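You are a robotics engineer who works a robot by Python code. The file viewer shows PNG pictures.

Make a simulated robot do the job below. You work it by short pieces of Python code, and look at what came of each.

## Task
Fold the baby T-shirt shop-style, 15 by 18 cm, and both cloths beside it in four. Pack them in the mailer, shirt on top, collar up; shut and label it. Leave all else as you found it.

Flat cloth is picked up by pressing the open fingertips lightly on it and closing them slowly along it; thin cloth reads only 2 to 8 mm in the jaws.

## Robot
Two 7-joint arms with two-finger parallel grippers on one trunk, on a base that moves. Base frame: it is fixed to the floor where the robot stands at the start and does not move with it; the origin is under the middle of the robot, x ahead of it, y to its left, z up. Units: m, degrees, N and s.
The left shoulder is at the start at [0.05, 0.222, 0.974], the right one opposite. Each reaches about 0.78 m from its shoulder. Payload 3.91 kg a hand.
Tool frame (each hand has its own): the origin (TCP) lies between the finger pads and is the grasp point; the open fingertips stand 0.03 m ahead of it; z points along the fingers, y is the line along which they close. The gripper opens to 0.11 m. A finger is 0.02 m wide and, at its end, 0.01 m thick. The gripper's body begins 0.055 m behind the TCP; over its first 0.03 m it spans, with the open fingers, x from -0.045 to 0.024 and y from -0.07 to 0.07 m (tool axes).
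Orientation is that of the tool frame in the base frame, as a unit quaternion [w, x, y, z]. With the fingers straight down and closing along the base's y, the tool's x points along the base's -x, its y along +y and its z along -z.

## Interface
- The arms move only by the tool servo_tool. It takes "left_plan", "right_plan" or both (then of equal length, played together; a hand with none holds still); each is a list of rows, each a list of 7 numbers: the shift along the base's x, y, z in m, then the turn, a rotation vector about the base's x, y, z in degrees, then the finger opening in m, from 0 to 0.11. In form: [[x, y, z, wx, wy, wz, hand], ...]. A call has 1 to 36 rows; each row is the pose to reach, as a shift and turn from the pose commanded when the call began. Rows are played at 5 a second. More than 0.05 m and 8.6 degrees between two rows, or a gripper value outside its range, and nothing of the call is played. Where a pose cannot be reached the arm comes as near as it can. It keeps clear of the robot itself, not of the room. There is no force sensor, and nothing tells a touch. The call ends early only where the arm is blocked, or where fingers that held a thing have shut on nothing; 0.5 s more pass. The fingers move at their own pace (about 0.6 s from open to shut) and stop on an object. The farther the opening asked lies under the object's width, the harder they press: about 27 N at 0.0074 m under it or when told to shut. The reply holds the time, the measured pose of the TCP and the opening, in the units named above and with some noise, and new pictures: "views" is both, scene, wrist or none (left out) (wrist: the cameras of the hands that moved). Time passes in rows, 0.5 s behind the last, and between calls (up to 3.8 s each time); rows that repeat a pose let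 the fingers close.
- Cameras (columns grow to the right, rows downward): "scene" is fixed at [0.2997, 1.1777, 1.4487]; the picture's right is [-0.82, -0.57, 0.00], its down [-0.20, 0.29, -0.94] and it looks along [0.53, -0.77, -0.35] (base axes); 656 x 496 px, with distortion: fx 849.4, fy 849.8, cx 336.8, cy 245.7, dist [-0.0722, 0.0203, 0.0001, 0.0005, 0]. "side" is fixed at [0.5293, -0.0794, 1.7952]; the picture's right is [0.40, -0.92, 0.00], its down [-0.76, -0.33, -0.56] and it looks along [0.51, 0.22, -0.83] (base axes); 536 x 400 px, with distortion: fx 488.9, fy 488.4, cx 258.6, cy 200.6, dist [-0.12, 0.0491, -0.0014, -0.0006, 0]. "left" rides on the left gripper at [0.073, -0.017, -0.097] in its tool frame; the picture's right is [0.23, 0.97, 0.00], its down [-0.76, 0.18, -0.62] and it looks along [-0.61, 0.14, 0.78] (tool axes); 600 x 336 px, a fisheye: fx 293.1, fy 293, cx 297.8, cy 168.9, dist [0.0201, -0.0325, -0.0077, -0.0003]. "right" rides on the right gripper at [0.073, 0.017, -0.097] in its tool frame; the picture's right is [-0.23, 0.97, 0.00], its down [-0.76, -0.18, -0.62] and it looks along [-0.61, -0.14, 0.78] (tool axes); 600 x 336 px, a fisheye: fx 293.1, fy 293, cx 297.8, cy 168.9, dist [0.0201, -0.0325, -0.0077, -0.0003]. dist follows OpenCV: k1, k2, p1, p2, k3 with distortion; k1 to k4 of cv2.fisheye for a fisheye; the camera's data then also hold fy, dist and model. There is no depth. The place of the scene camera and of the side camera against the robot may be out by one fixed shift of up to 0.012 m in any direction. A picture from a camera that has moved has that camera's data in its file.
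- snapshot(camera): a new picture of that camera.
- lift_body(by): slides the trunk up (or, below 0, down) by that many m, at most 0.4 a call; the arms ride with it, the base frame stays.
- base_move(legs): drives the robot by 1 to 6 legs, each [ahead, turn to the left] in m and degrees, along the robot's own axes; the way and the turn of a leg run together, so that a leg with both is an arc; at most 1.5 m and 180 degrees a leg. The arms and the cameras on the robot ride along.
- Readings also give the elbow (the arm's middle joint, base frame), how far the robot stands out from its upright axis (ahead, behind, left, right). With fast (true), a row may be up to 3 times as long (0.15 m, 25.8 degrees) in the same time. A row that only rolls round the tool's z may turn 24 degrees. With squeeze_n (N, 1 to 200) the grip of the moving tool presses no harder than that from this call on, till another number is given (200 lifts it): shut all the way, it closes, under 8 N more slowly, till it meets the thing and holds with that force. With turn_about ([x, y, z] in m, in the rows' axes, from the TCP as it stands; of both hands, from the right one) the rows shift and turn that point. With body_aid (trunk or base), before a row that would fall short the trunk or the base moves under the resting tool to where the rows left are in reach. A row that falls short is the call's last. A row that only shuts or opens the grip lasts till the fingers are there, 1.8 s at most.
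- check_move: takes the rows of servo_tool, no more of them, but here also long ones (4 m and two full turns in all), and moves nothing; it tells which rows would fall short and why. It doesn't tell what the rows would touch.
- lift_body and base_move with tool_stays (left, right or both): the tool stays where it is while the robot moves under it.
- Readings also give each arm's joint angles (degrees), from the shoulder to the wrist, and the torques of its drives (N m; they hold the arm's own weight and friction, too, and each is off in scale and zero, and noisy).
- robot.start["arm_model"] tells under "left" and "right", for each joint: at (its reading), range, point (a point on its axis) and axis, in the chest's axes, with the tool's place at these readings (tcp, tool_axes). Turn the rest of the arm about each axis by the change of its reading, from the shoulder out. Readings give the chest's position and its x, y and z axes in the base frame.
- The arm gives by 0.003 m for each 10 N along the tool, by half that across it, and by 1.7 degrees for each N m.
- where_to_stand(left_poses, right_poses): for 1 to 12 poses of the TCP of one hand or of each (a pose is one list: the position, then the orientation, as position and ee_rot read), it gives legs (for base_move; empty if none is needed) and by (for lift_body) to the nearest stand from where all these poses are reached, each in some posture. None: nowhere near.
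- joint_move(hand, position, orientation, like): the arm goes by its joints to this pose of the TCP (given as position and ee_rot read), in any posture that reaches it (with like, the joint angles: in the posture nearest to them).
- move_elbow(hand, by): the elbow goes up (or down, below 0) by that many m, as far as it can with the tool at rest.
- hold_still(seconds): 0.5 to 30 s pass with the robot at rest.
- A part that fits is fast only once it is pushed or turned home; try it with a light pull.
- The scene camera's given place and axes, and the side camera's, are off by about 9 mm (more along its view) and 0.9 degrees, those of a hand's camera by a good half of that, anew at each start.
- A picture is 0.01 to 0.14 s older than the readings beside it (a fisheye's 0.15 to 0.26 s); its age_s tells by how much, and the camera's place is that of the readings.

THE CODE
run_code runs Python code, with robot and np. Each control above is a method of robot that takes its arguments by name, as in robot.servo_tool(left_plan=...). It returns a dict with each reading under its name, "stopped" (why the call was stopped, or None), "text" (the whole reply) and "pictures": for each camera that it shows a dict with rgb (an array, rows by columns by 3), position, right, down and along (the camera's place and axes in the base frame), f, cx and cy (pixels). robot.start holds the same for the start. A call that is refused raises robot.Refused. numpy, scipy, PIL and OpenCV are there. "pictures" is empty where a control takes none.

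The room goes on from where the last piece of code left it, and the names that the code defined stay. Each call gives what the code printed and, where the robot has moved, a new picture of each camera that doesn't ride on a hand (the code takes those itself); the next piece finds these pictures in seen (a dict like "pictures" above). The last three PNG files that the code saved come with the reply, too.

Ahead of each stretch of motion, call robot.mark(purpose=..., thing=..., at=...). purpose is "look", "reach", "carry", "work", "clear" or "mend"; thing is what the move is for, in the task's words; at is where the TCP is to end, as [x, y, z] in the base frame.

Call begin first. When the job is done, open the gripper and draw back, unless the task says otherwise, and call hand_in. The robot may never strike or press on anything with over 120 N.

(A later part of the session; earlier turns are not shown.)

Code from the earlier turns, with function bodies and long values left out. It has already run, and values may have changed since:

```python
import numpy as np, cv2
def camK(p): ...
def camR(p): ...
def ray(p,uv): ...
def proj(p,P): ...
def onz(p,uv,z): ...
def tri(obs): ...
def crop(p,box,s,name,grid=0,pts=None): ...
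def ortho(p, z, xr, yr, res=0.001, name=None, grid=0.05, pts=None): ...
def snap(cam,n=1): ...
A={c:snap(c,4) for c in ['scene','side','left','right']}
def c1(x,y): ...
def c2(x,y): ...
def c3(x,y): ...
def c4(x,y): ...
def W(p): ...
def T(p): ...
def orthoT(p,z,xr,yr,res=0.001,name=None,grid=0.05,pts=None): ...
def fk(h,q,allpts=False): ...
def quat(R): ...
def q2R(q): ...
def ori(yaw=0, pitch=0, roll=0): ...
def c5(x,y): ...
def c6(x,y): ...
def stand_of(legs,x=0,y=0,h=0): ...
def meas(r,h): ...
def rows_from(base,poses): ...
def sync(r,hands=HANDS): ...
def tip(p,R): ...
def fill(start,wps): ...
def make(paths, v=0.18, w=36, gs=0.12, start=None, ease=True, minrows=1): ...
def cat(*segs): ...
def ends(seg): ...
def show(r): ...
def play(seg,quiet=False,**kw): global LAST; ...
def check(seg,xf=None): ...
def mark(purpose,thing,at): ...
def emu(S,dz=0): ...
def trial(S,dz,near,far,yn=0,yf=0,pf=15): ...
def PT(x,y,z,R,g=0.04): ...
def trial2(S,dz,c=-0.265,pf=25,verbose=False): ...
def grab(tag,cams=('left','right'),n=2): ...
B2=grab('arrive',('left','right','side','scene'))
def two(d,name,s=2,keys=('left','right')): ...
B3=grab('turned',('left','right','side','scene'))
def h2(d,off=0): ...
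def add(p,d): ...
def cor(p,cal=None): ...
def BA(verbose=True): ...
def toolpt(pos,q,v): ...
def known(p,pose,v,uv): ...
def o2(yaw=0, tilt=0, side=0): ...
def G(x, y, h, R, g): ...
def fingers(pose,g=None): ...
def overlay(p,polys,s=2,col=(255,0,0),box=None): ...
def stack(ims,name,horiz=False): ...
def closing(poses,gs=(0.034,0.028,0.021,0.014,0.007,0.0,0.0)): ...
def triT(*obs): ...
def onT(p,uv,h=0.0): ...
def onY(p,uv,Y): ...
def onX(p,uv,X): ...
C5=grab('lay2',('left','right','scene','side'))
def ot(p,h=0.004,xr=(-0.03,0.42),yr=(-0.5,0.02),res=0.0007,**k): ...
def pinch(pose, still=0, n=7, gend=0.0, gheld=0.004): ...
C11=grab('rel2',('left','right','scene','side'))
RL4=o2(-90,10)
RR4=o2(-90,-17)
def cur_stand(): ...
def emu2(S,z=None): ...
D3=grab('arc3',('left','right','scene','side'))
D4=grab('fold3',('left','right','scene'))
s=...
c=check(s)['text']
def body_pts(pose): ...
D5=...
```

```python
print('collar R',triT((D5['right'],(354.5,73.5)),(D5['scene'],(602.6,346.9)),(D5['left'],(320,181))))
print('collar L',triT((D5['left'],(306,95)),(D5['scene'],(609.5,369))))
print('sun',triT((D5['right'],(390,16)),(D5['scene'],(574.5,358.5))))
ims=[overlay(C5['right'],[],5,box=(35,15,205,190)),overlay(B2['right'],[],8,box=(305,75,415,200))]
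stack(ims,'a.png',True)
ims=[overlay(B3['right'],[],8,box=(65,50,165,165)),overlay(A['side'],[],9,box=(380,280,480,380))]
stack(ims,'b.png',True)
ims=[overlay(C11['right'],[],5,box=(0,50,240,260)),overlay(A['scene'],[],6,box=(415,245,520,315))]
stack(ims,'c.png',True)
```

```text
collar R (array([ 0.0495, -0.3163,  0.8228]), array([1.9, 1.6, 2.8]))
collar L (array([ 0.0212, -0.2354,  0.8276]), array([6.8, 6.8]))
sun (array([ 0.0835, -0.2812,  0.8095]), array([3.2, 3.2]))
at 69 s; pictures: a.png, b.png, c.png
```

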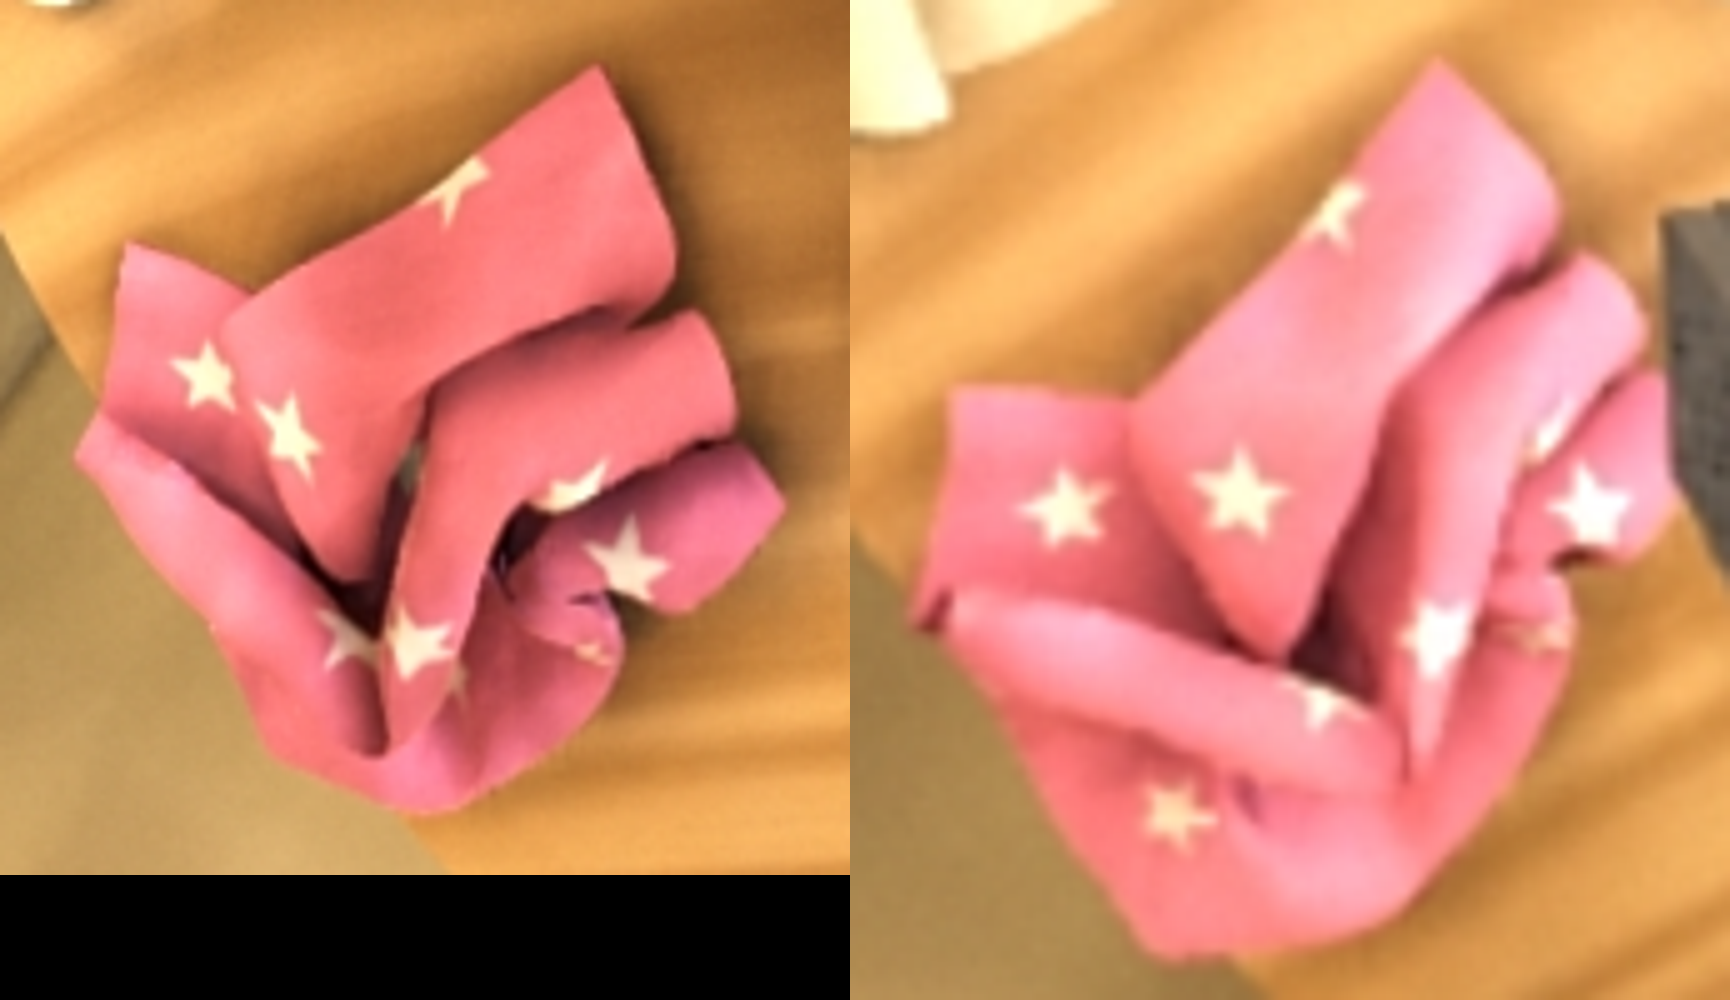

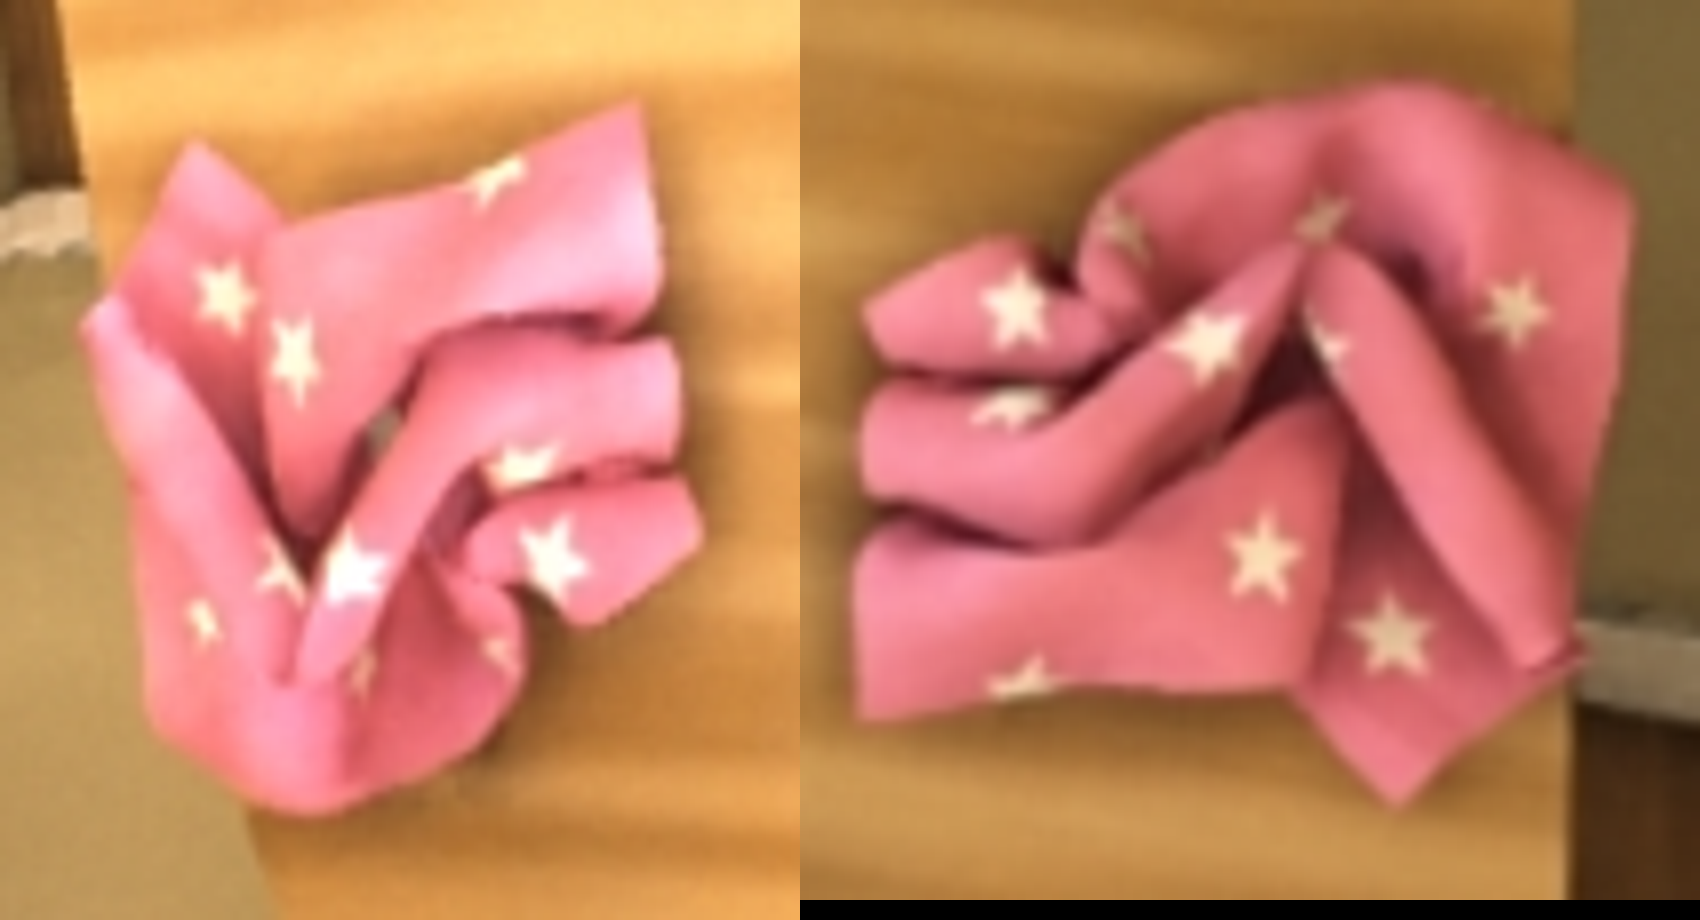

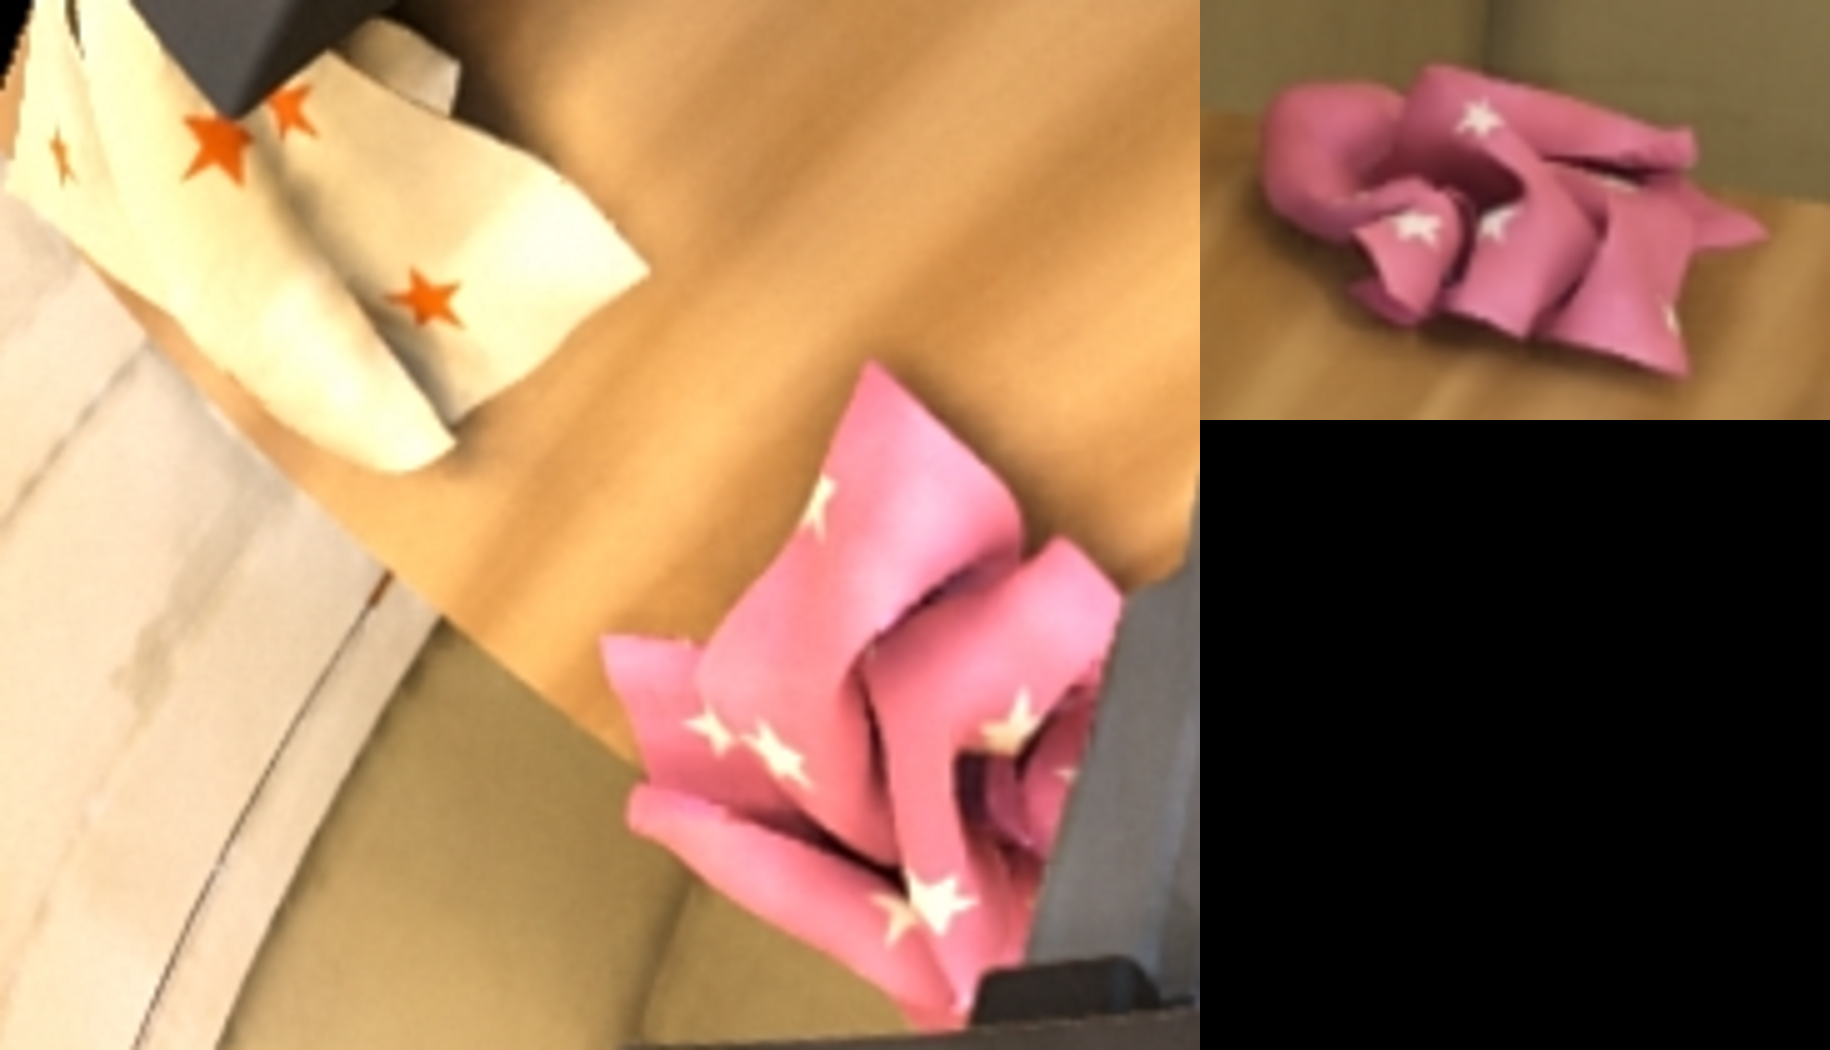

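```python
RS=o2(0,-18); yc=-0.282
sA=make({'left':[G(0.065,-0.25,0.085,o2(-40,-5,-5),0.055),G(0.078,yc,0.06,o2(-8,-16),0.064),G(0.074,yc,0.033,RS,0.064),G(0.04,yc,0.026,RS,0.064),G(0.01,yc,0.018,RS,0.064),G(-0.014,yc,0.012,RS,0.064),G(-0.034,yc,0.003,o2(0,-21),0.064),G(-0.046,yc,0.012,o2(0,-24),0.064),G(-0.04,yc,0.06,o2(0,-24),0.06),G(0.05,-0.275,0.115,o2(12,-12),0.045)],
         'right':[G(0.16,-0.41,0.135,o2(-80,-17,-4),0.04),G(0.24,-0.43,0.135,o2(-72,-17),0.035)]+[G(0.28,-0.43,0.135,o2(-68,-17),0.032)]*8},v=[0.14,0.1,0.08,0.06,0.06,0.06,0.05,0.06,0.1,0.15],w=38)
c=check(sA)['text']; print(len(sA['left']),c)
if c.startswith('every'):
    mark('work','baby T-shirt',G(-0.034,yc,0.003,RS,0.064)[0])
    r=play(sA)
    D6=grab('collar',('left','right','scene'))
    two(D6,'a.png'); crop(D6['scene'],(480,280,656,430),7,'b.png',grid=20)
    stack([ot(D6['left'],0.015,(-0.06,0.22),(-0.42,-0.14),0.0005,grid=0.025)],'c.png',True)
```

```text
32 every row is in reach
left tcp [ 0.0559 -0.2739  0.9258] tip [ 0.0499 -0.2752  0.8964] err mm [-0.2 -0.2  0.4] 0.2deg grip 0.044 q [106.4, 18.9, -105.2, 121.1, 110.5, -70.4, 105.3] tau [7.74, -0.63, 2.44, -0.61, 0.31, 0.06, -0.06]
right tcp [ 0.2828 -0.4382  0.9457] tip [ 0.2795 -0.43    0.917 ] err mm [-0.4 -0.1  0.1] 0.2deg grip 0.0313 q [99.4, 39.7, -101.3, 85.7, -66.6, 78.4, -67.5] tau [7.77, 0.55, 4.0, 0.23, 0.03, -0.06, -0.02]
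t 75.5 stopped None chest [-0.2092 -0.2995  1.1127]
at 76 s; pictures: scene, side, a.png, b.png, c.png
```

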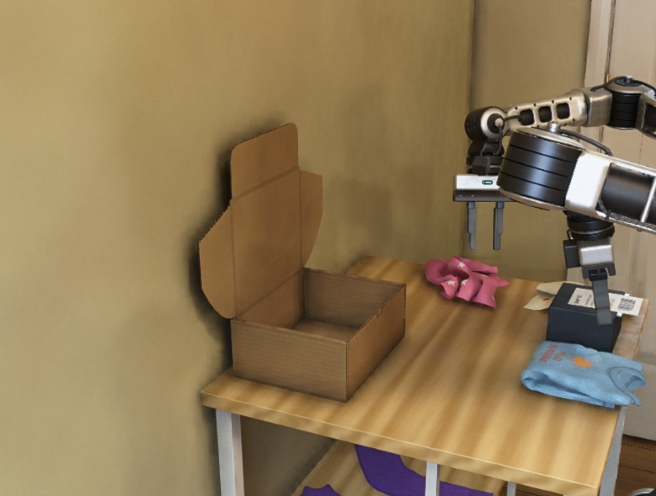

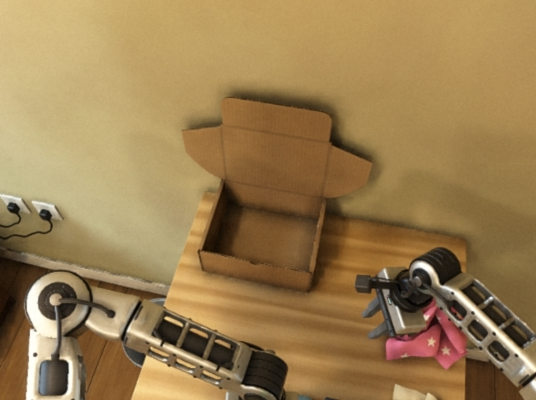

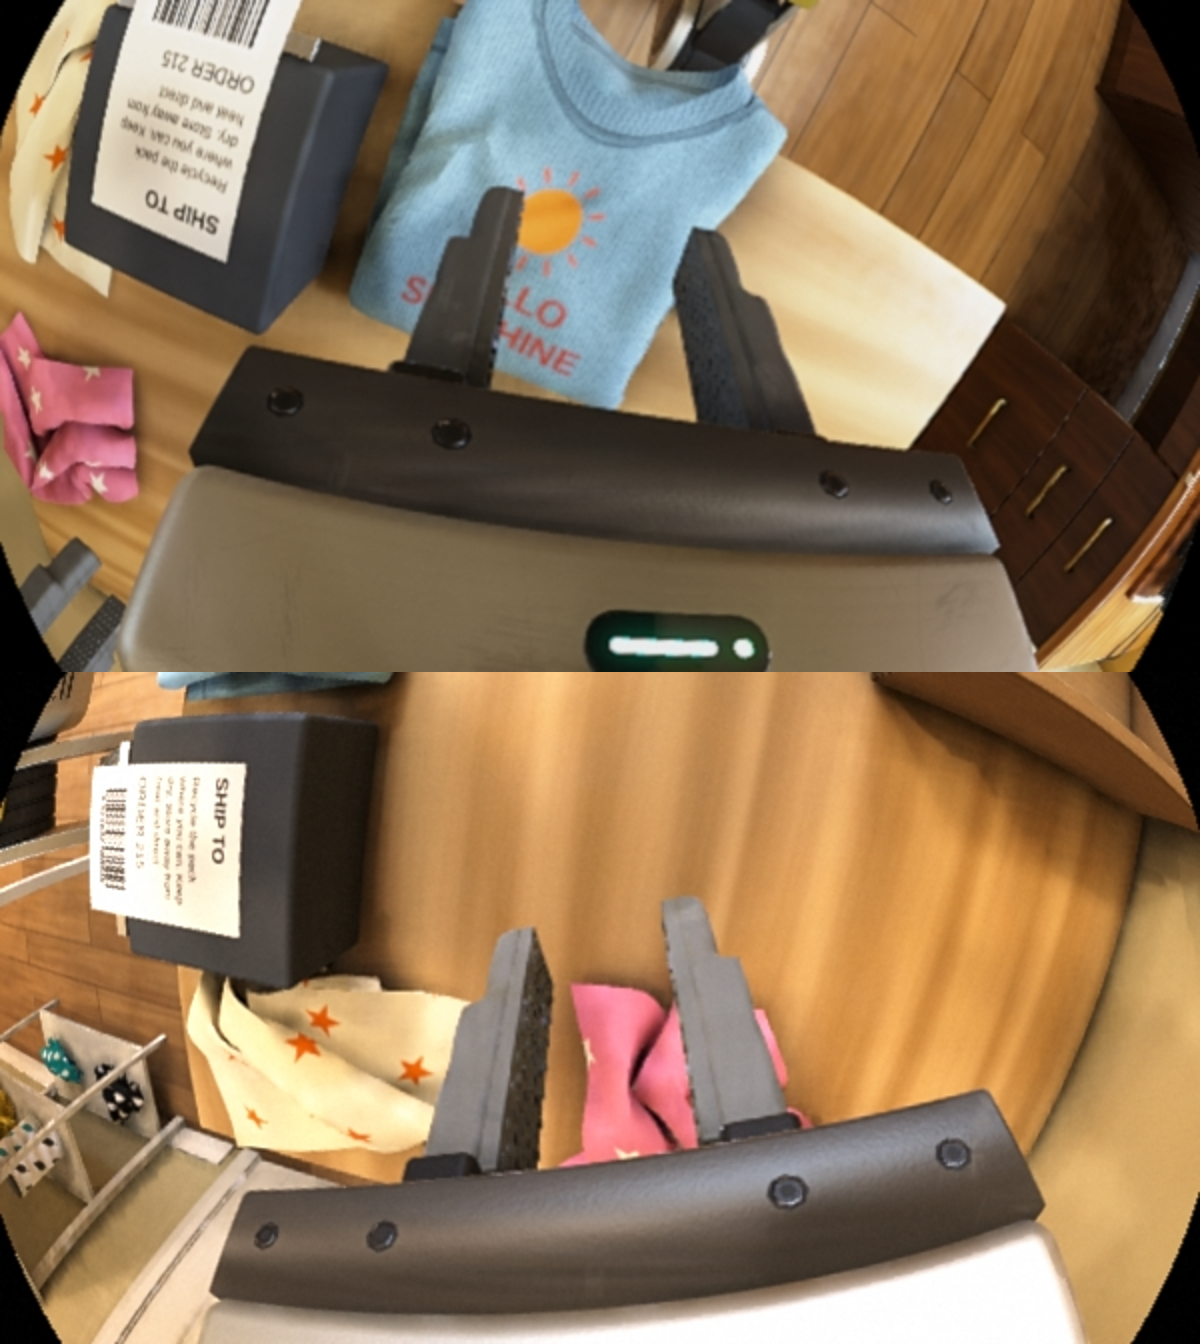

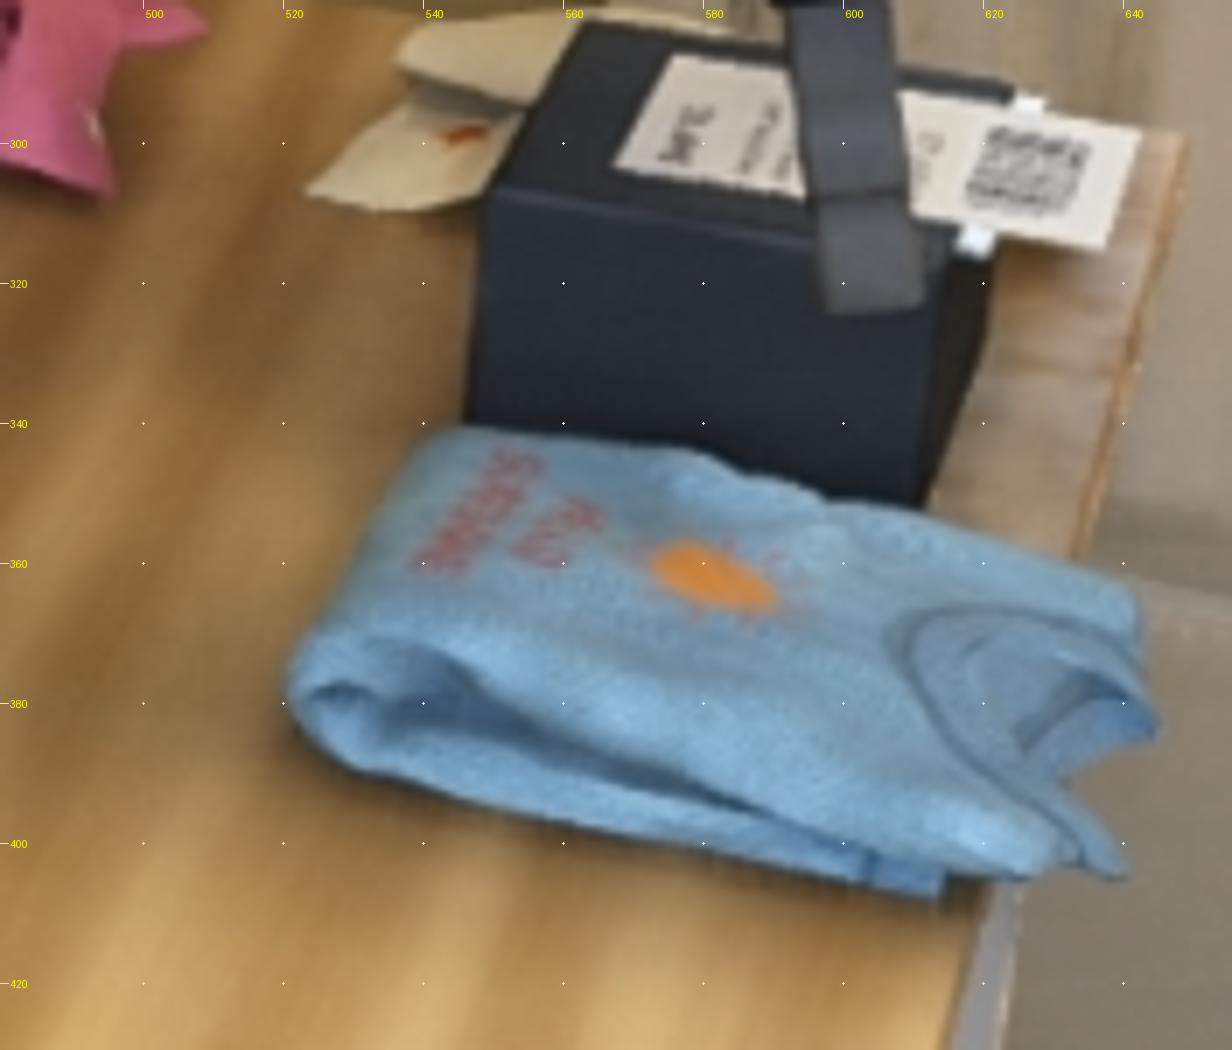

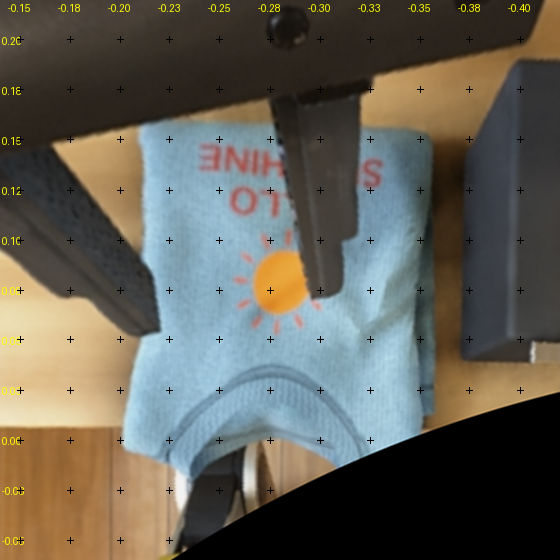

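```python
RA=o2(45,0); RB=o2(-90,-18)
ga=G(0.285,-0.511,0.0,RA,0.03); gb=G(0.295,-0.621,0.0,RB,0.03)
for hd in [-18,-22,-26]:
  for tl in [0,-12]:
    RA=o2(45,tl); ga=G(0.285,-0.511,0.0,RA,0.03)
    seq={'left':[G(0.2,-0.42,0.1,RA,0.03),ga,G(0.27,-0.45,0.1,RA,0),G(0.2,-0.25,0.3,o2(45),0),G(0.33,-0.25,0.14,o2(45),0),G(0.2,-0.25,0.01,o2(45),0)],
         'right':[G(0.28,-0.62,0.1,RB,0.03),gb,G(0.28,-0.6,0.1,o2(-70,-10),0),G(0.2,-0.48,0.3,o2(-45),0),G(0.33,-0.48,0.14,o2(-45),0),G(0.2,-0.48,0.01,o2(-45),0)]}
    print(hd,tl,check(seq,emu2((-0.209,-0.299,hd)))['text'][:300])
```

```text
-18 0 every row is in reach
-18 -12 every row is in reach
-22 0 every row is in reach
-22 -12 every row is in reach
-26 0 right hand would fall short: row 2, 5 (row 2: joint 4 at its end (1 is at the shoulder); short by 0.017 m and 0.0 degrees; another posture of the arm reaches the last pose; with body_aid the robot looks for a place from which the rows are in reach)
-26 -12 right hand would fall short: row 2, 5 (row 2: joint 4 at its end (1 is at the shoulder); short by 0.017 m and 0.0 degrees; another posture of the arm reaches the last pose; with body_aid the robot looks for a place from which the rows are in reach)
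at 76 s; pictures: scene, side
```

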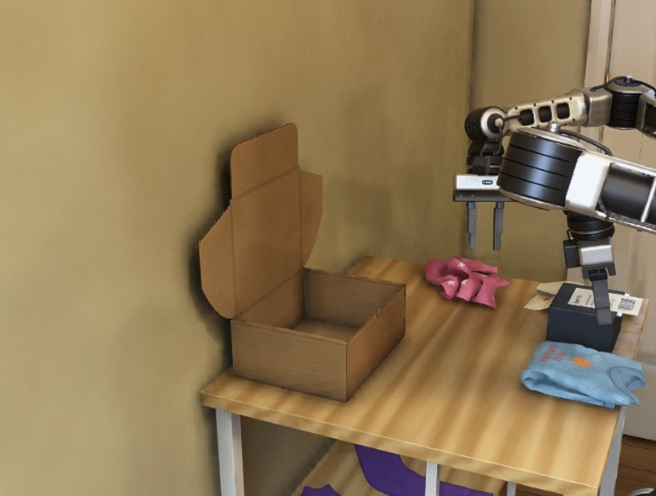

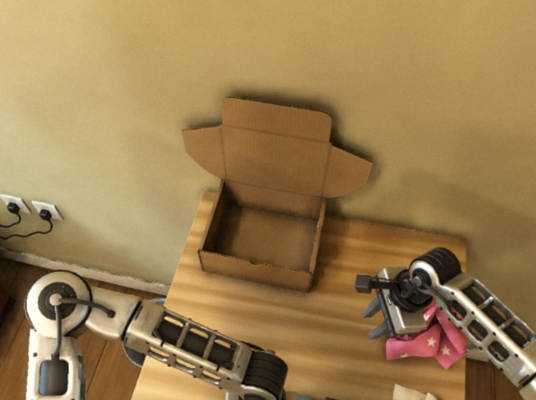

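```python
mark('reach','pink cloth',gb[0])
r=robot.base_move(legs=[[0,-20]]); LAST=r; sync(r); show(r); print(cur_stand())
E1=grab('pinkturn',('left','right'))
two(E1,'a.png')
```

```text
left tcp [ 0.0489 -0.3665  0.9256] tip [ 0.0428 -0.3656  0.8962] err mm [0. 0. 0.] 0.0deg grip 0.044 q [106.3, 18.8, -105.2, 121.0, 110.5, -70.4, 105.2] tau [7.39, 0.42, 2.6, -0.81, 0.37, 0.03, -0.08]
right tcp [ 0.2067 -0.5981  0.9459] tip [ 0.2064 -0.5893  0.9172] err mm [0. 0. 0.] 0.0deg grip 0.0313 q [99.3, 39.6, -101.2, 85.4, -66.6, 78.5, -67.6] tau [7.97, 0.07, 3.28, -0.1, 0.09, 0.04, -0.07]
t 77.2 stopped None chest [-0.2092 -0.2995  1.1127]
(np.float64(-0.20915685750757232), np.float64(-0.2994615483790149), np.float64(-17.99187100688117), np.float64(1.1127))
at 77 s; pictures: scene, side, a.png
```

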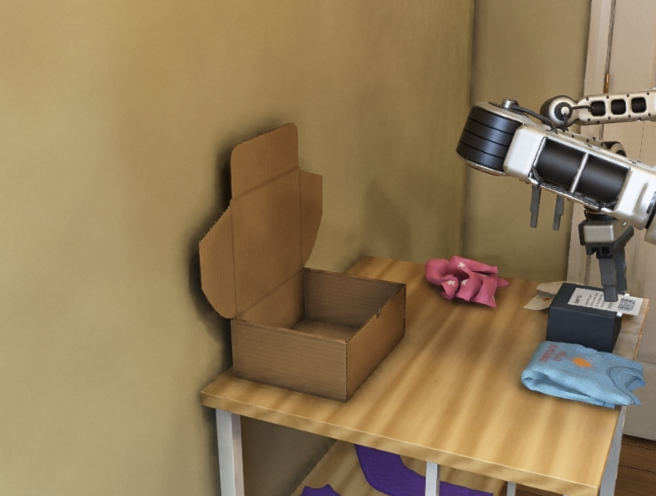

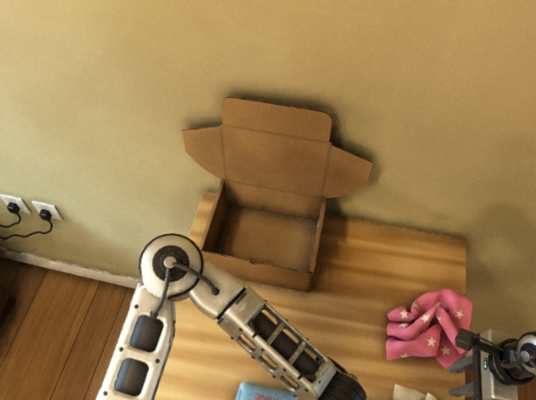

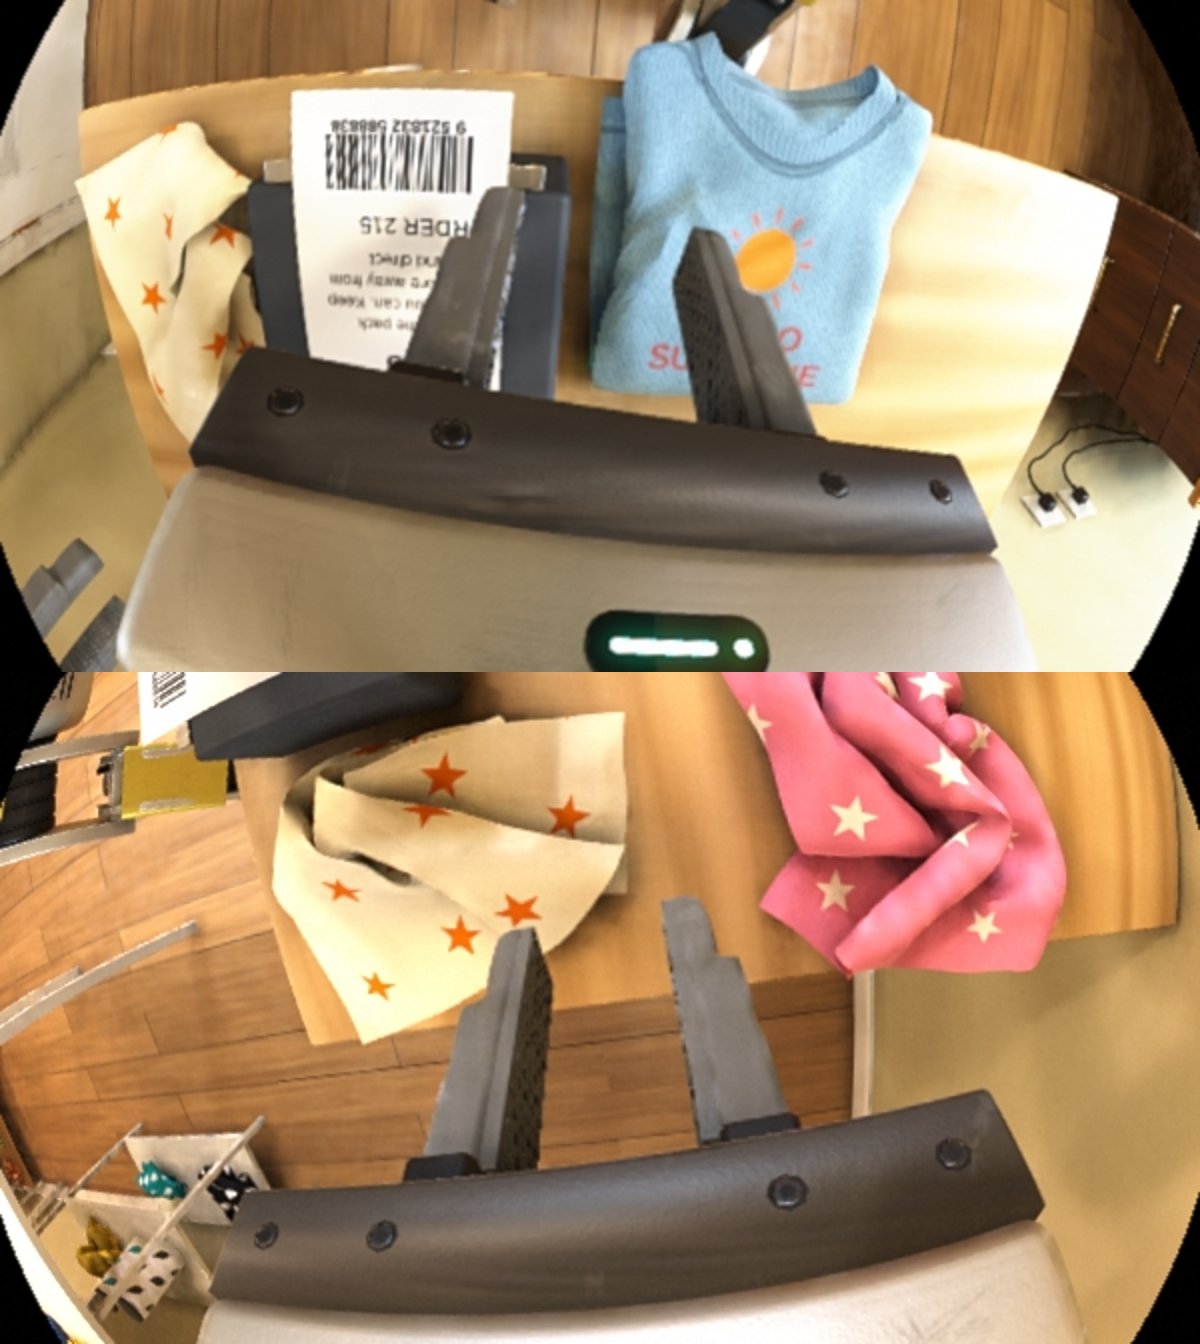

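```python
RA=o2(45,-8); RB=o2(-90,-15)
ga=G(0.286,-0.513,0.001,RA,0.027); gb=G(0.2935,-0.622,0.0005,RB,0.026)
s=make({'left':[G(0.18,-0.44,0.12,o2(22,-10),0.035),G(0.278,-0.507,0.04,RA,0.027)],'right':[G(0.25,-0.615,0.10,o2(-89,-16),0.03),G(0.288,-0.622,0.04,RB,0.026)]},v=0.18)
s2=make({'left':[ga],'right':[gb]},start=ends(s))
c=check(cat(s,s2))['text']; print(c)
if c.startswith('every'):
    r=play(s)
    E2=grab('prepink',('left','right'))
    stack([overlay(E2['left'],fingers(G(0.286,-0.513,0.003,RA,0.027)),3,box=(60,0,520,220)),overlay(E2['right'],fingers(G(0.2935,-0.622,0.003,RB,0.026)),3,box=(60,0,520,220))],'a.png')
```

```text
every row is in reach
left tcp [ 0.2808 -0.5038  0.8504] tip [ 0.2778 -0.5068  0.8207] err mm [-0.2  0.2  0.3] 0.1deg grip 0.027 q [90.7, -4.5, -111.4, 47.2, 113.2, -72.0, 110.4] tau [10.7, -0.9, 2.08, -1.62, 0.41, -0.01, -0.14]
right tcp [ 0.2878 -0.6293  0.8507] tip [ 0.2878 -0.6216  0.8217] err mm [-0.2  0.4  0.1] 0.2deg grip 0.0253 q [86.8, 23.0, -101.9, 51.1, -68.8, 75.8, -83.7] tau [9.68, 1.08, 2.68, 0.39, -0.09, -0.03, 0.01]
t 79.7 stopped None chest [-0.2091 -0.2993  1.1122]
at 80 s; pictures: scene, side, a.png
```

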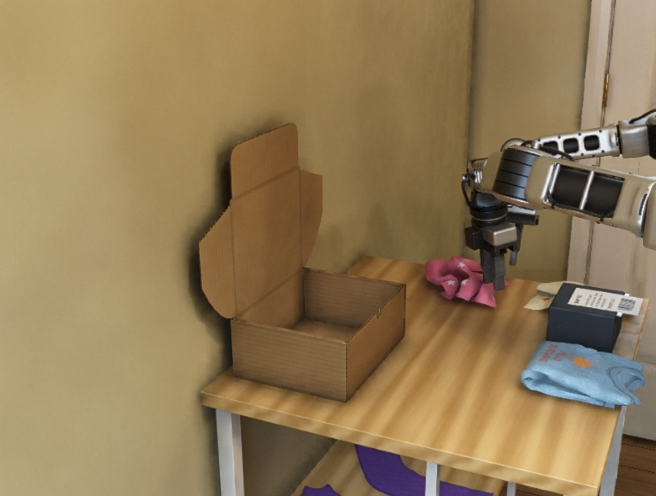

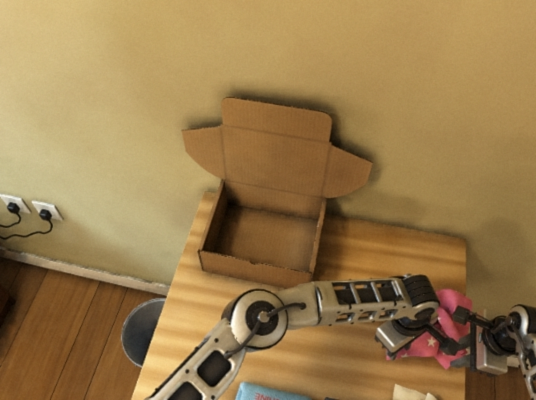

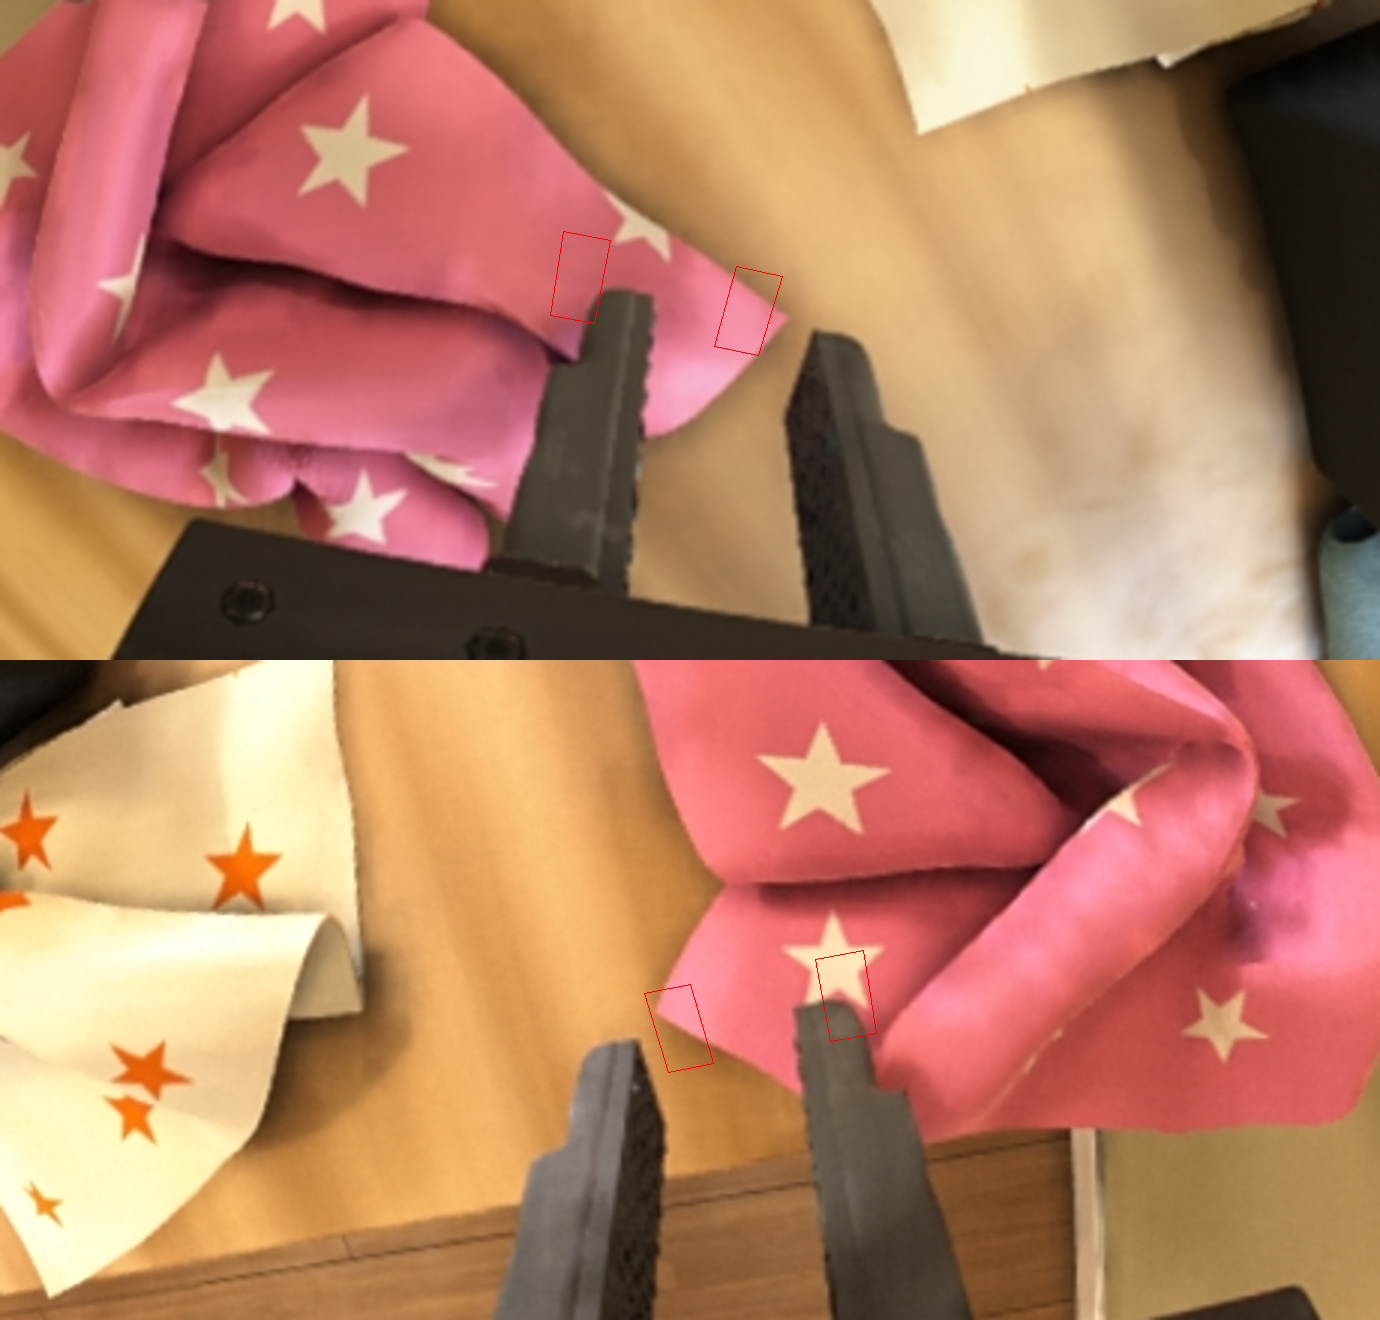

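```python
RB=o2(-90,-12)
ga=G(0.286,-0.513,0.001,RA,0.027); gb=G(0.296,-0.616,0.0003,RB,0.026)
s=make({'left':[ga],'right':[gb]},v=0.07); c=check(s)['text']; print(c)
if c.startswith('every'):
    r=play(s)
```

```text
every row is in reach
left tcp [ 0.2885 -0.5102  0.8135] tip [ 0.2856 -0.5132  0.7838] err mm [-0.5 -0.2  2.4] 0.1deg grip 0.0269 q [84.6, -8.9, -111.3, 36.5, 111.6, -71.4, 105.1] tau [9.96, -1.12, 0.91, -1.38, 0.19, 0.15, -0.04]
right tcp [ 0.2956 -0.6222  0.8131] tip [ 0.2957 -0.6158  0.7838] err mm [-0.4  0.1  2.4] 0.3deg grip 0.0253 q [83.1, 18.5, -103.2, 45.8, -71.2, 72.7, -84.4] tau [9.03, 0.96, 1.61, 0.88, -0.12, -0.01, -0.04]
t 80.8 stopped None chest [-0.2098 -0.299   1.1124]
at 81 s; pictures: scene, side
```

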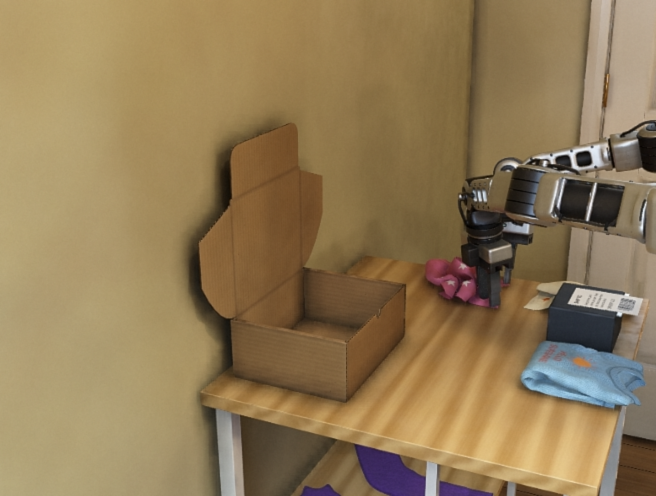

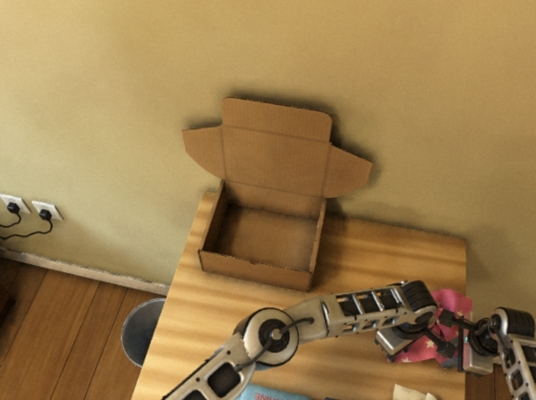

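```python
mark('work','pink cloth',G(0.25,-0.3,0.3,RA,0)[0])
ga=G(0.286,-0.513,0.0016,RA,0.027); gb=G(0.296,-0.616,0.0009,RB,0.026)
r=play({'left':pinch(ga,0.5,5,gheld=0.003),'right':pinch(gb,-0.5,5,gheld=0.003)})
E3=grab('pinchpink',('left','right'))
stack([overlay(E3['left'],[],3,box=(60,0,520,220)),overlay(E3['right'],[],3,box=(60,0,520,220))],'a.png')
```

```text
left tcp [ 0.2851 -0.5062  0.8135] tip [ 0.2822 -0.5093  0.7838] err mm [ 0.4 -0.4  1.8] 0.2deg grip 0.0 q [85.4, -6.9, -111.4, 40.8, 111.1, -70.2, 107.1] tau [9.53, -1.15, 1.2, -1.34, 0.24, -0.16, -0.17]
right tcp [ 0.2907 -0.6221  0.8131] tip [ 0.291  -0.6159  0.7837] err mm [0.5 0.1 1.8] 0.5deg grip 0.0017 q [83.6, 20.2, -103.6, 49.2, -71.9, 71.8, -82.8] tau [8.22, 0.95, 1.52, 0.31, -0.15, 0.29, -0.03]
t 82.3 stopped None chest [-0.2095 -0.2991  1.1122]
at 82 s; pictures: scene, side, a.png
```

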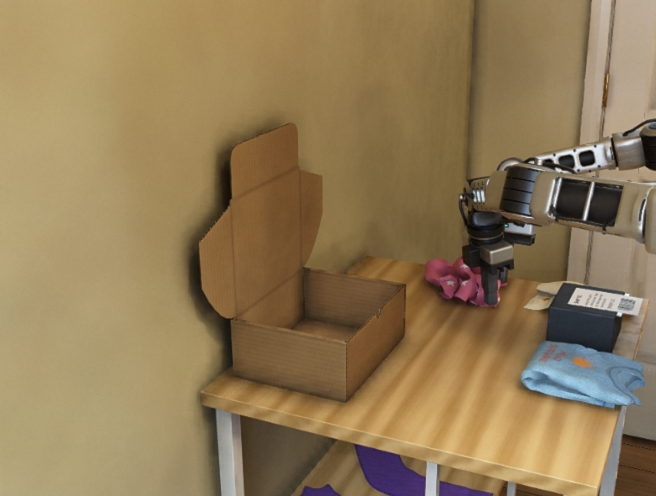

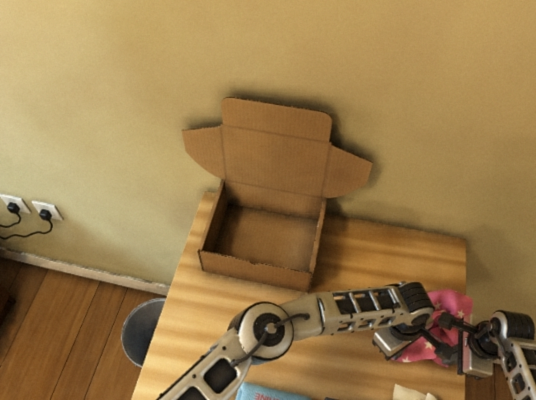

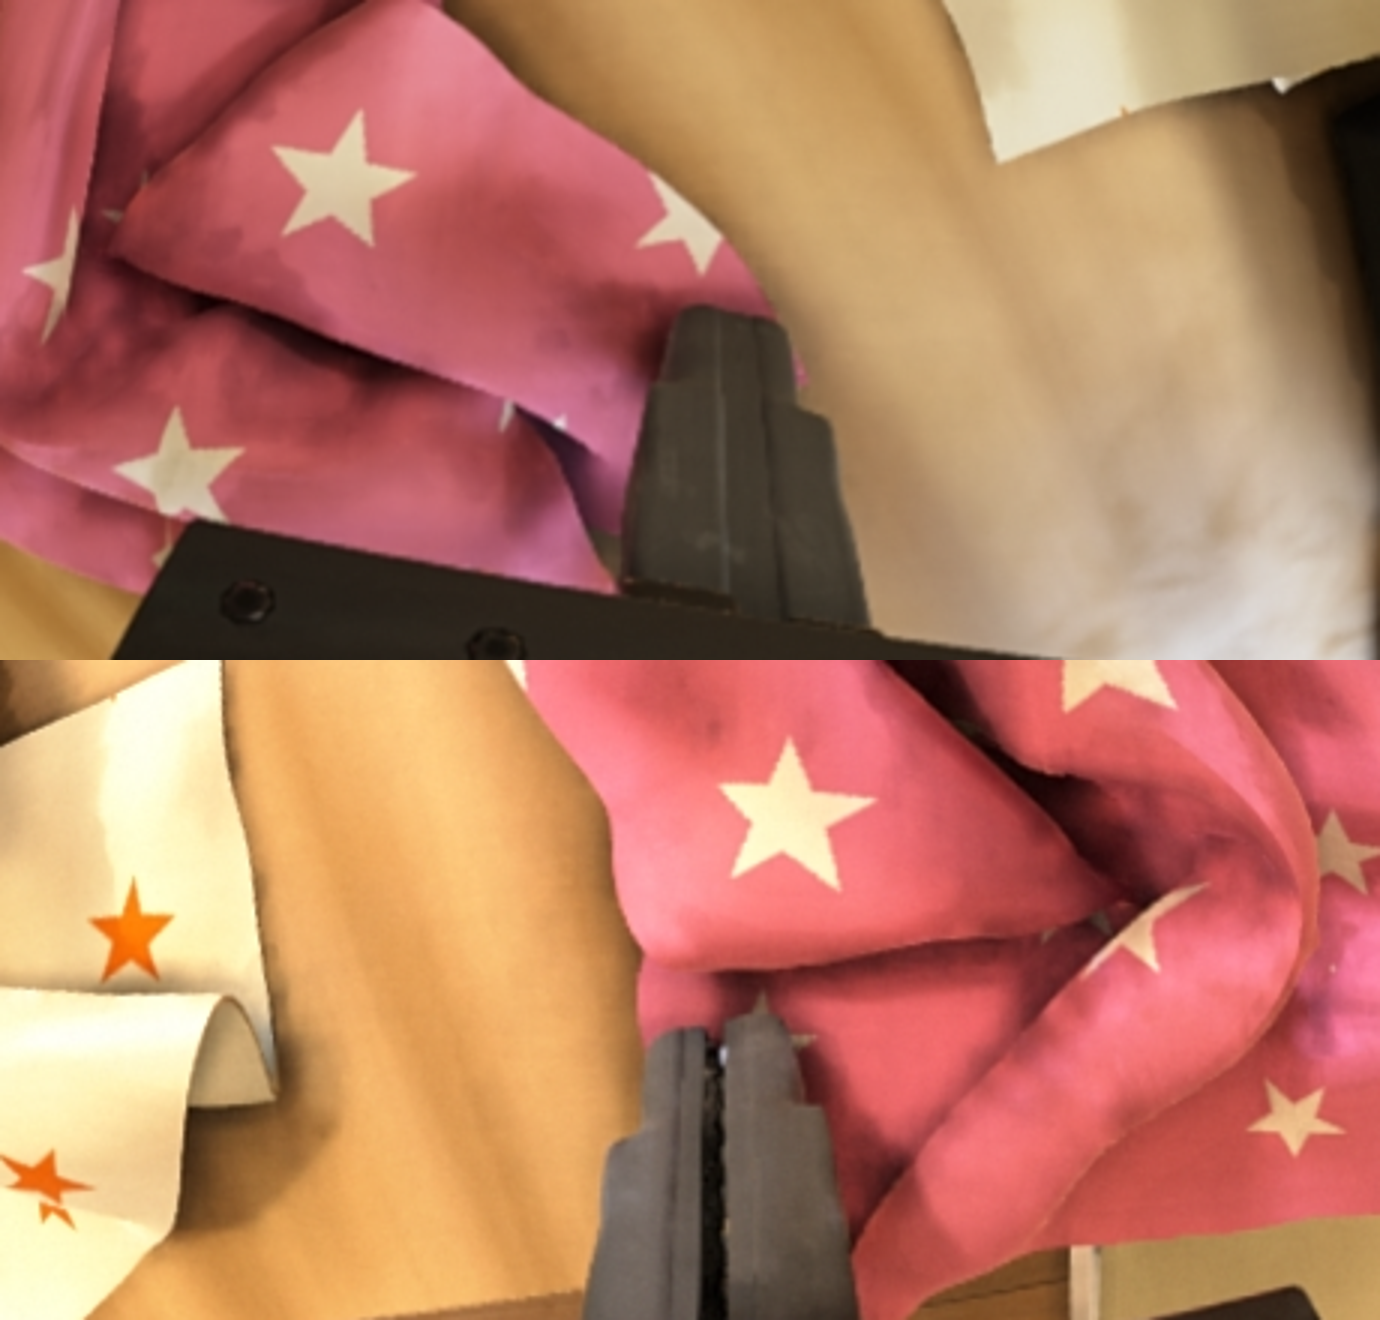

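```python
mark('mend','pink cloth',ga[0])
RA=o2(45,0)
r=play(make({'left':[G(0.280,-0.507,0.012,o2(45,-6),0.004),G(0.280,-0.507,0.03,o2(45,-2),0.036)]},v=0.06))
E4=grab('repink',('left','right'))
stack([overlay(E4['left'],fingers(G(0.282,-0.509,0.003,RA,0.036)),3,box=(60,0,520,220)),ot(E4['left'],0.003,(0.2,0.36),(-0.64,-0.42),0.00025,grid=0.02)],'a.png')
```

```text
left tcp [ 0.2807 -0.5044  0.8366] tip [ 0.2796 -0.5051  0.8066] err mm [-0.1  1.8 -2.7] 1.0deg grip 0.036 q [89.4, -7.6, -112.8, 44.9, 108.8, -73.4, 113.1] tau [13.86, -2.15, 2.78, -1.08, 0.36, 0.39, -0.38]
right tcp [ 0.2906 -0.6232  0.8138] tip [ 0.291  -0.6164  0.7846] err mm [ 0.4 -1.   2.5] 1.4deg grip 0.0017 q [83.4, 20.9, -103.0, 49.5, -71.2, 71.5, -83.6] tau [7.52, -0.23, 1.62, 1.01, -0.32, 0.03, 0.06]
t 83.6 stopped None chest [-0.2091 -0.2994  1.1122]
at 87 s; pictures: scene, side, a.png
```

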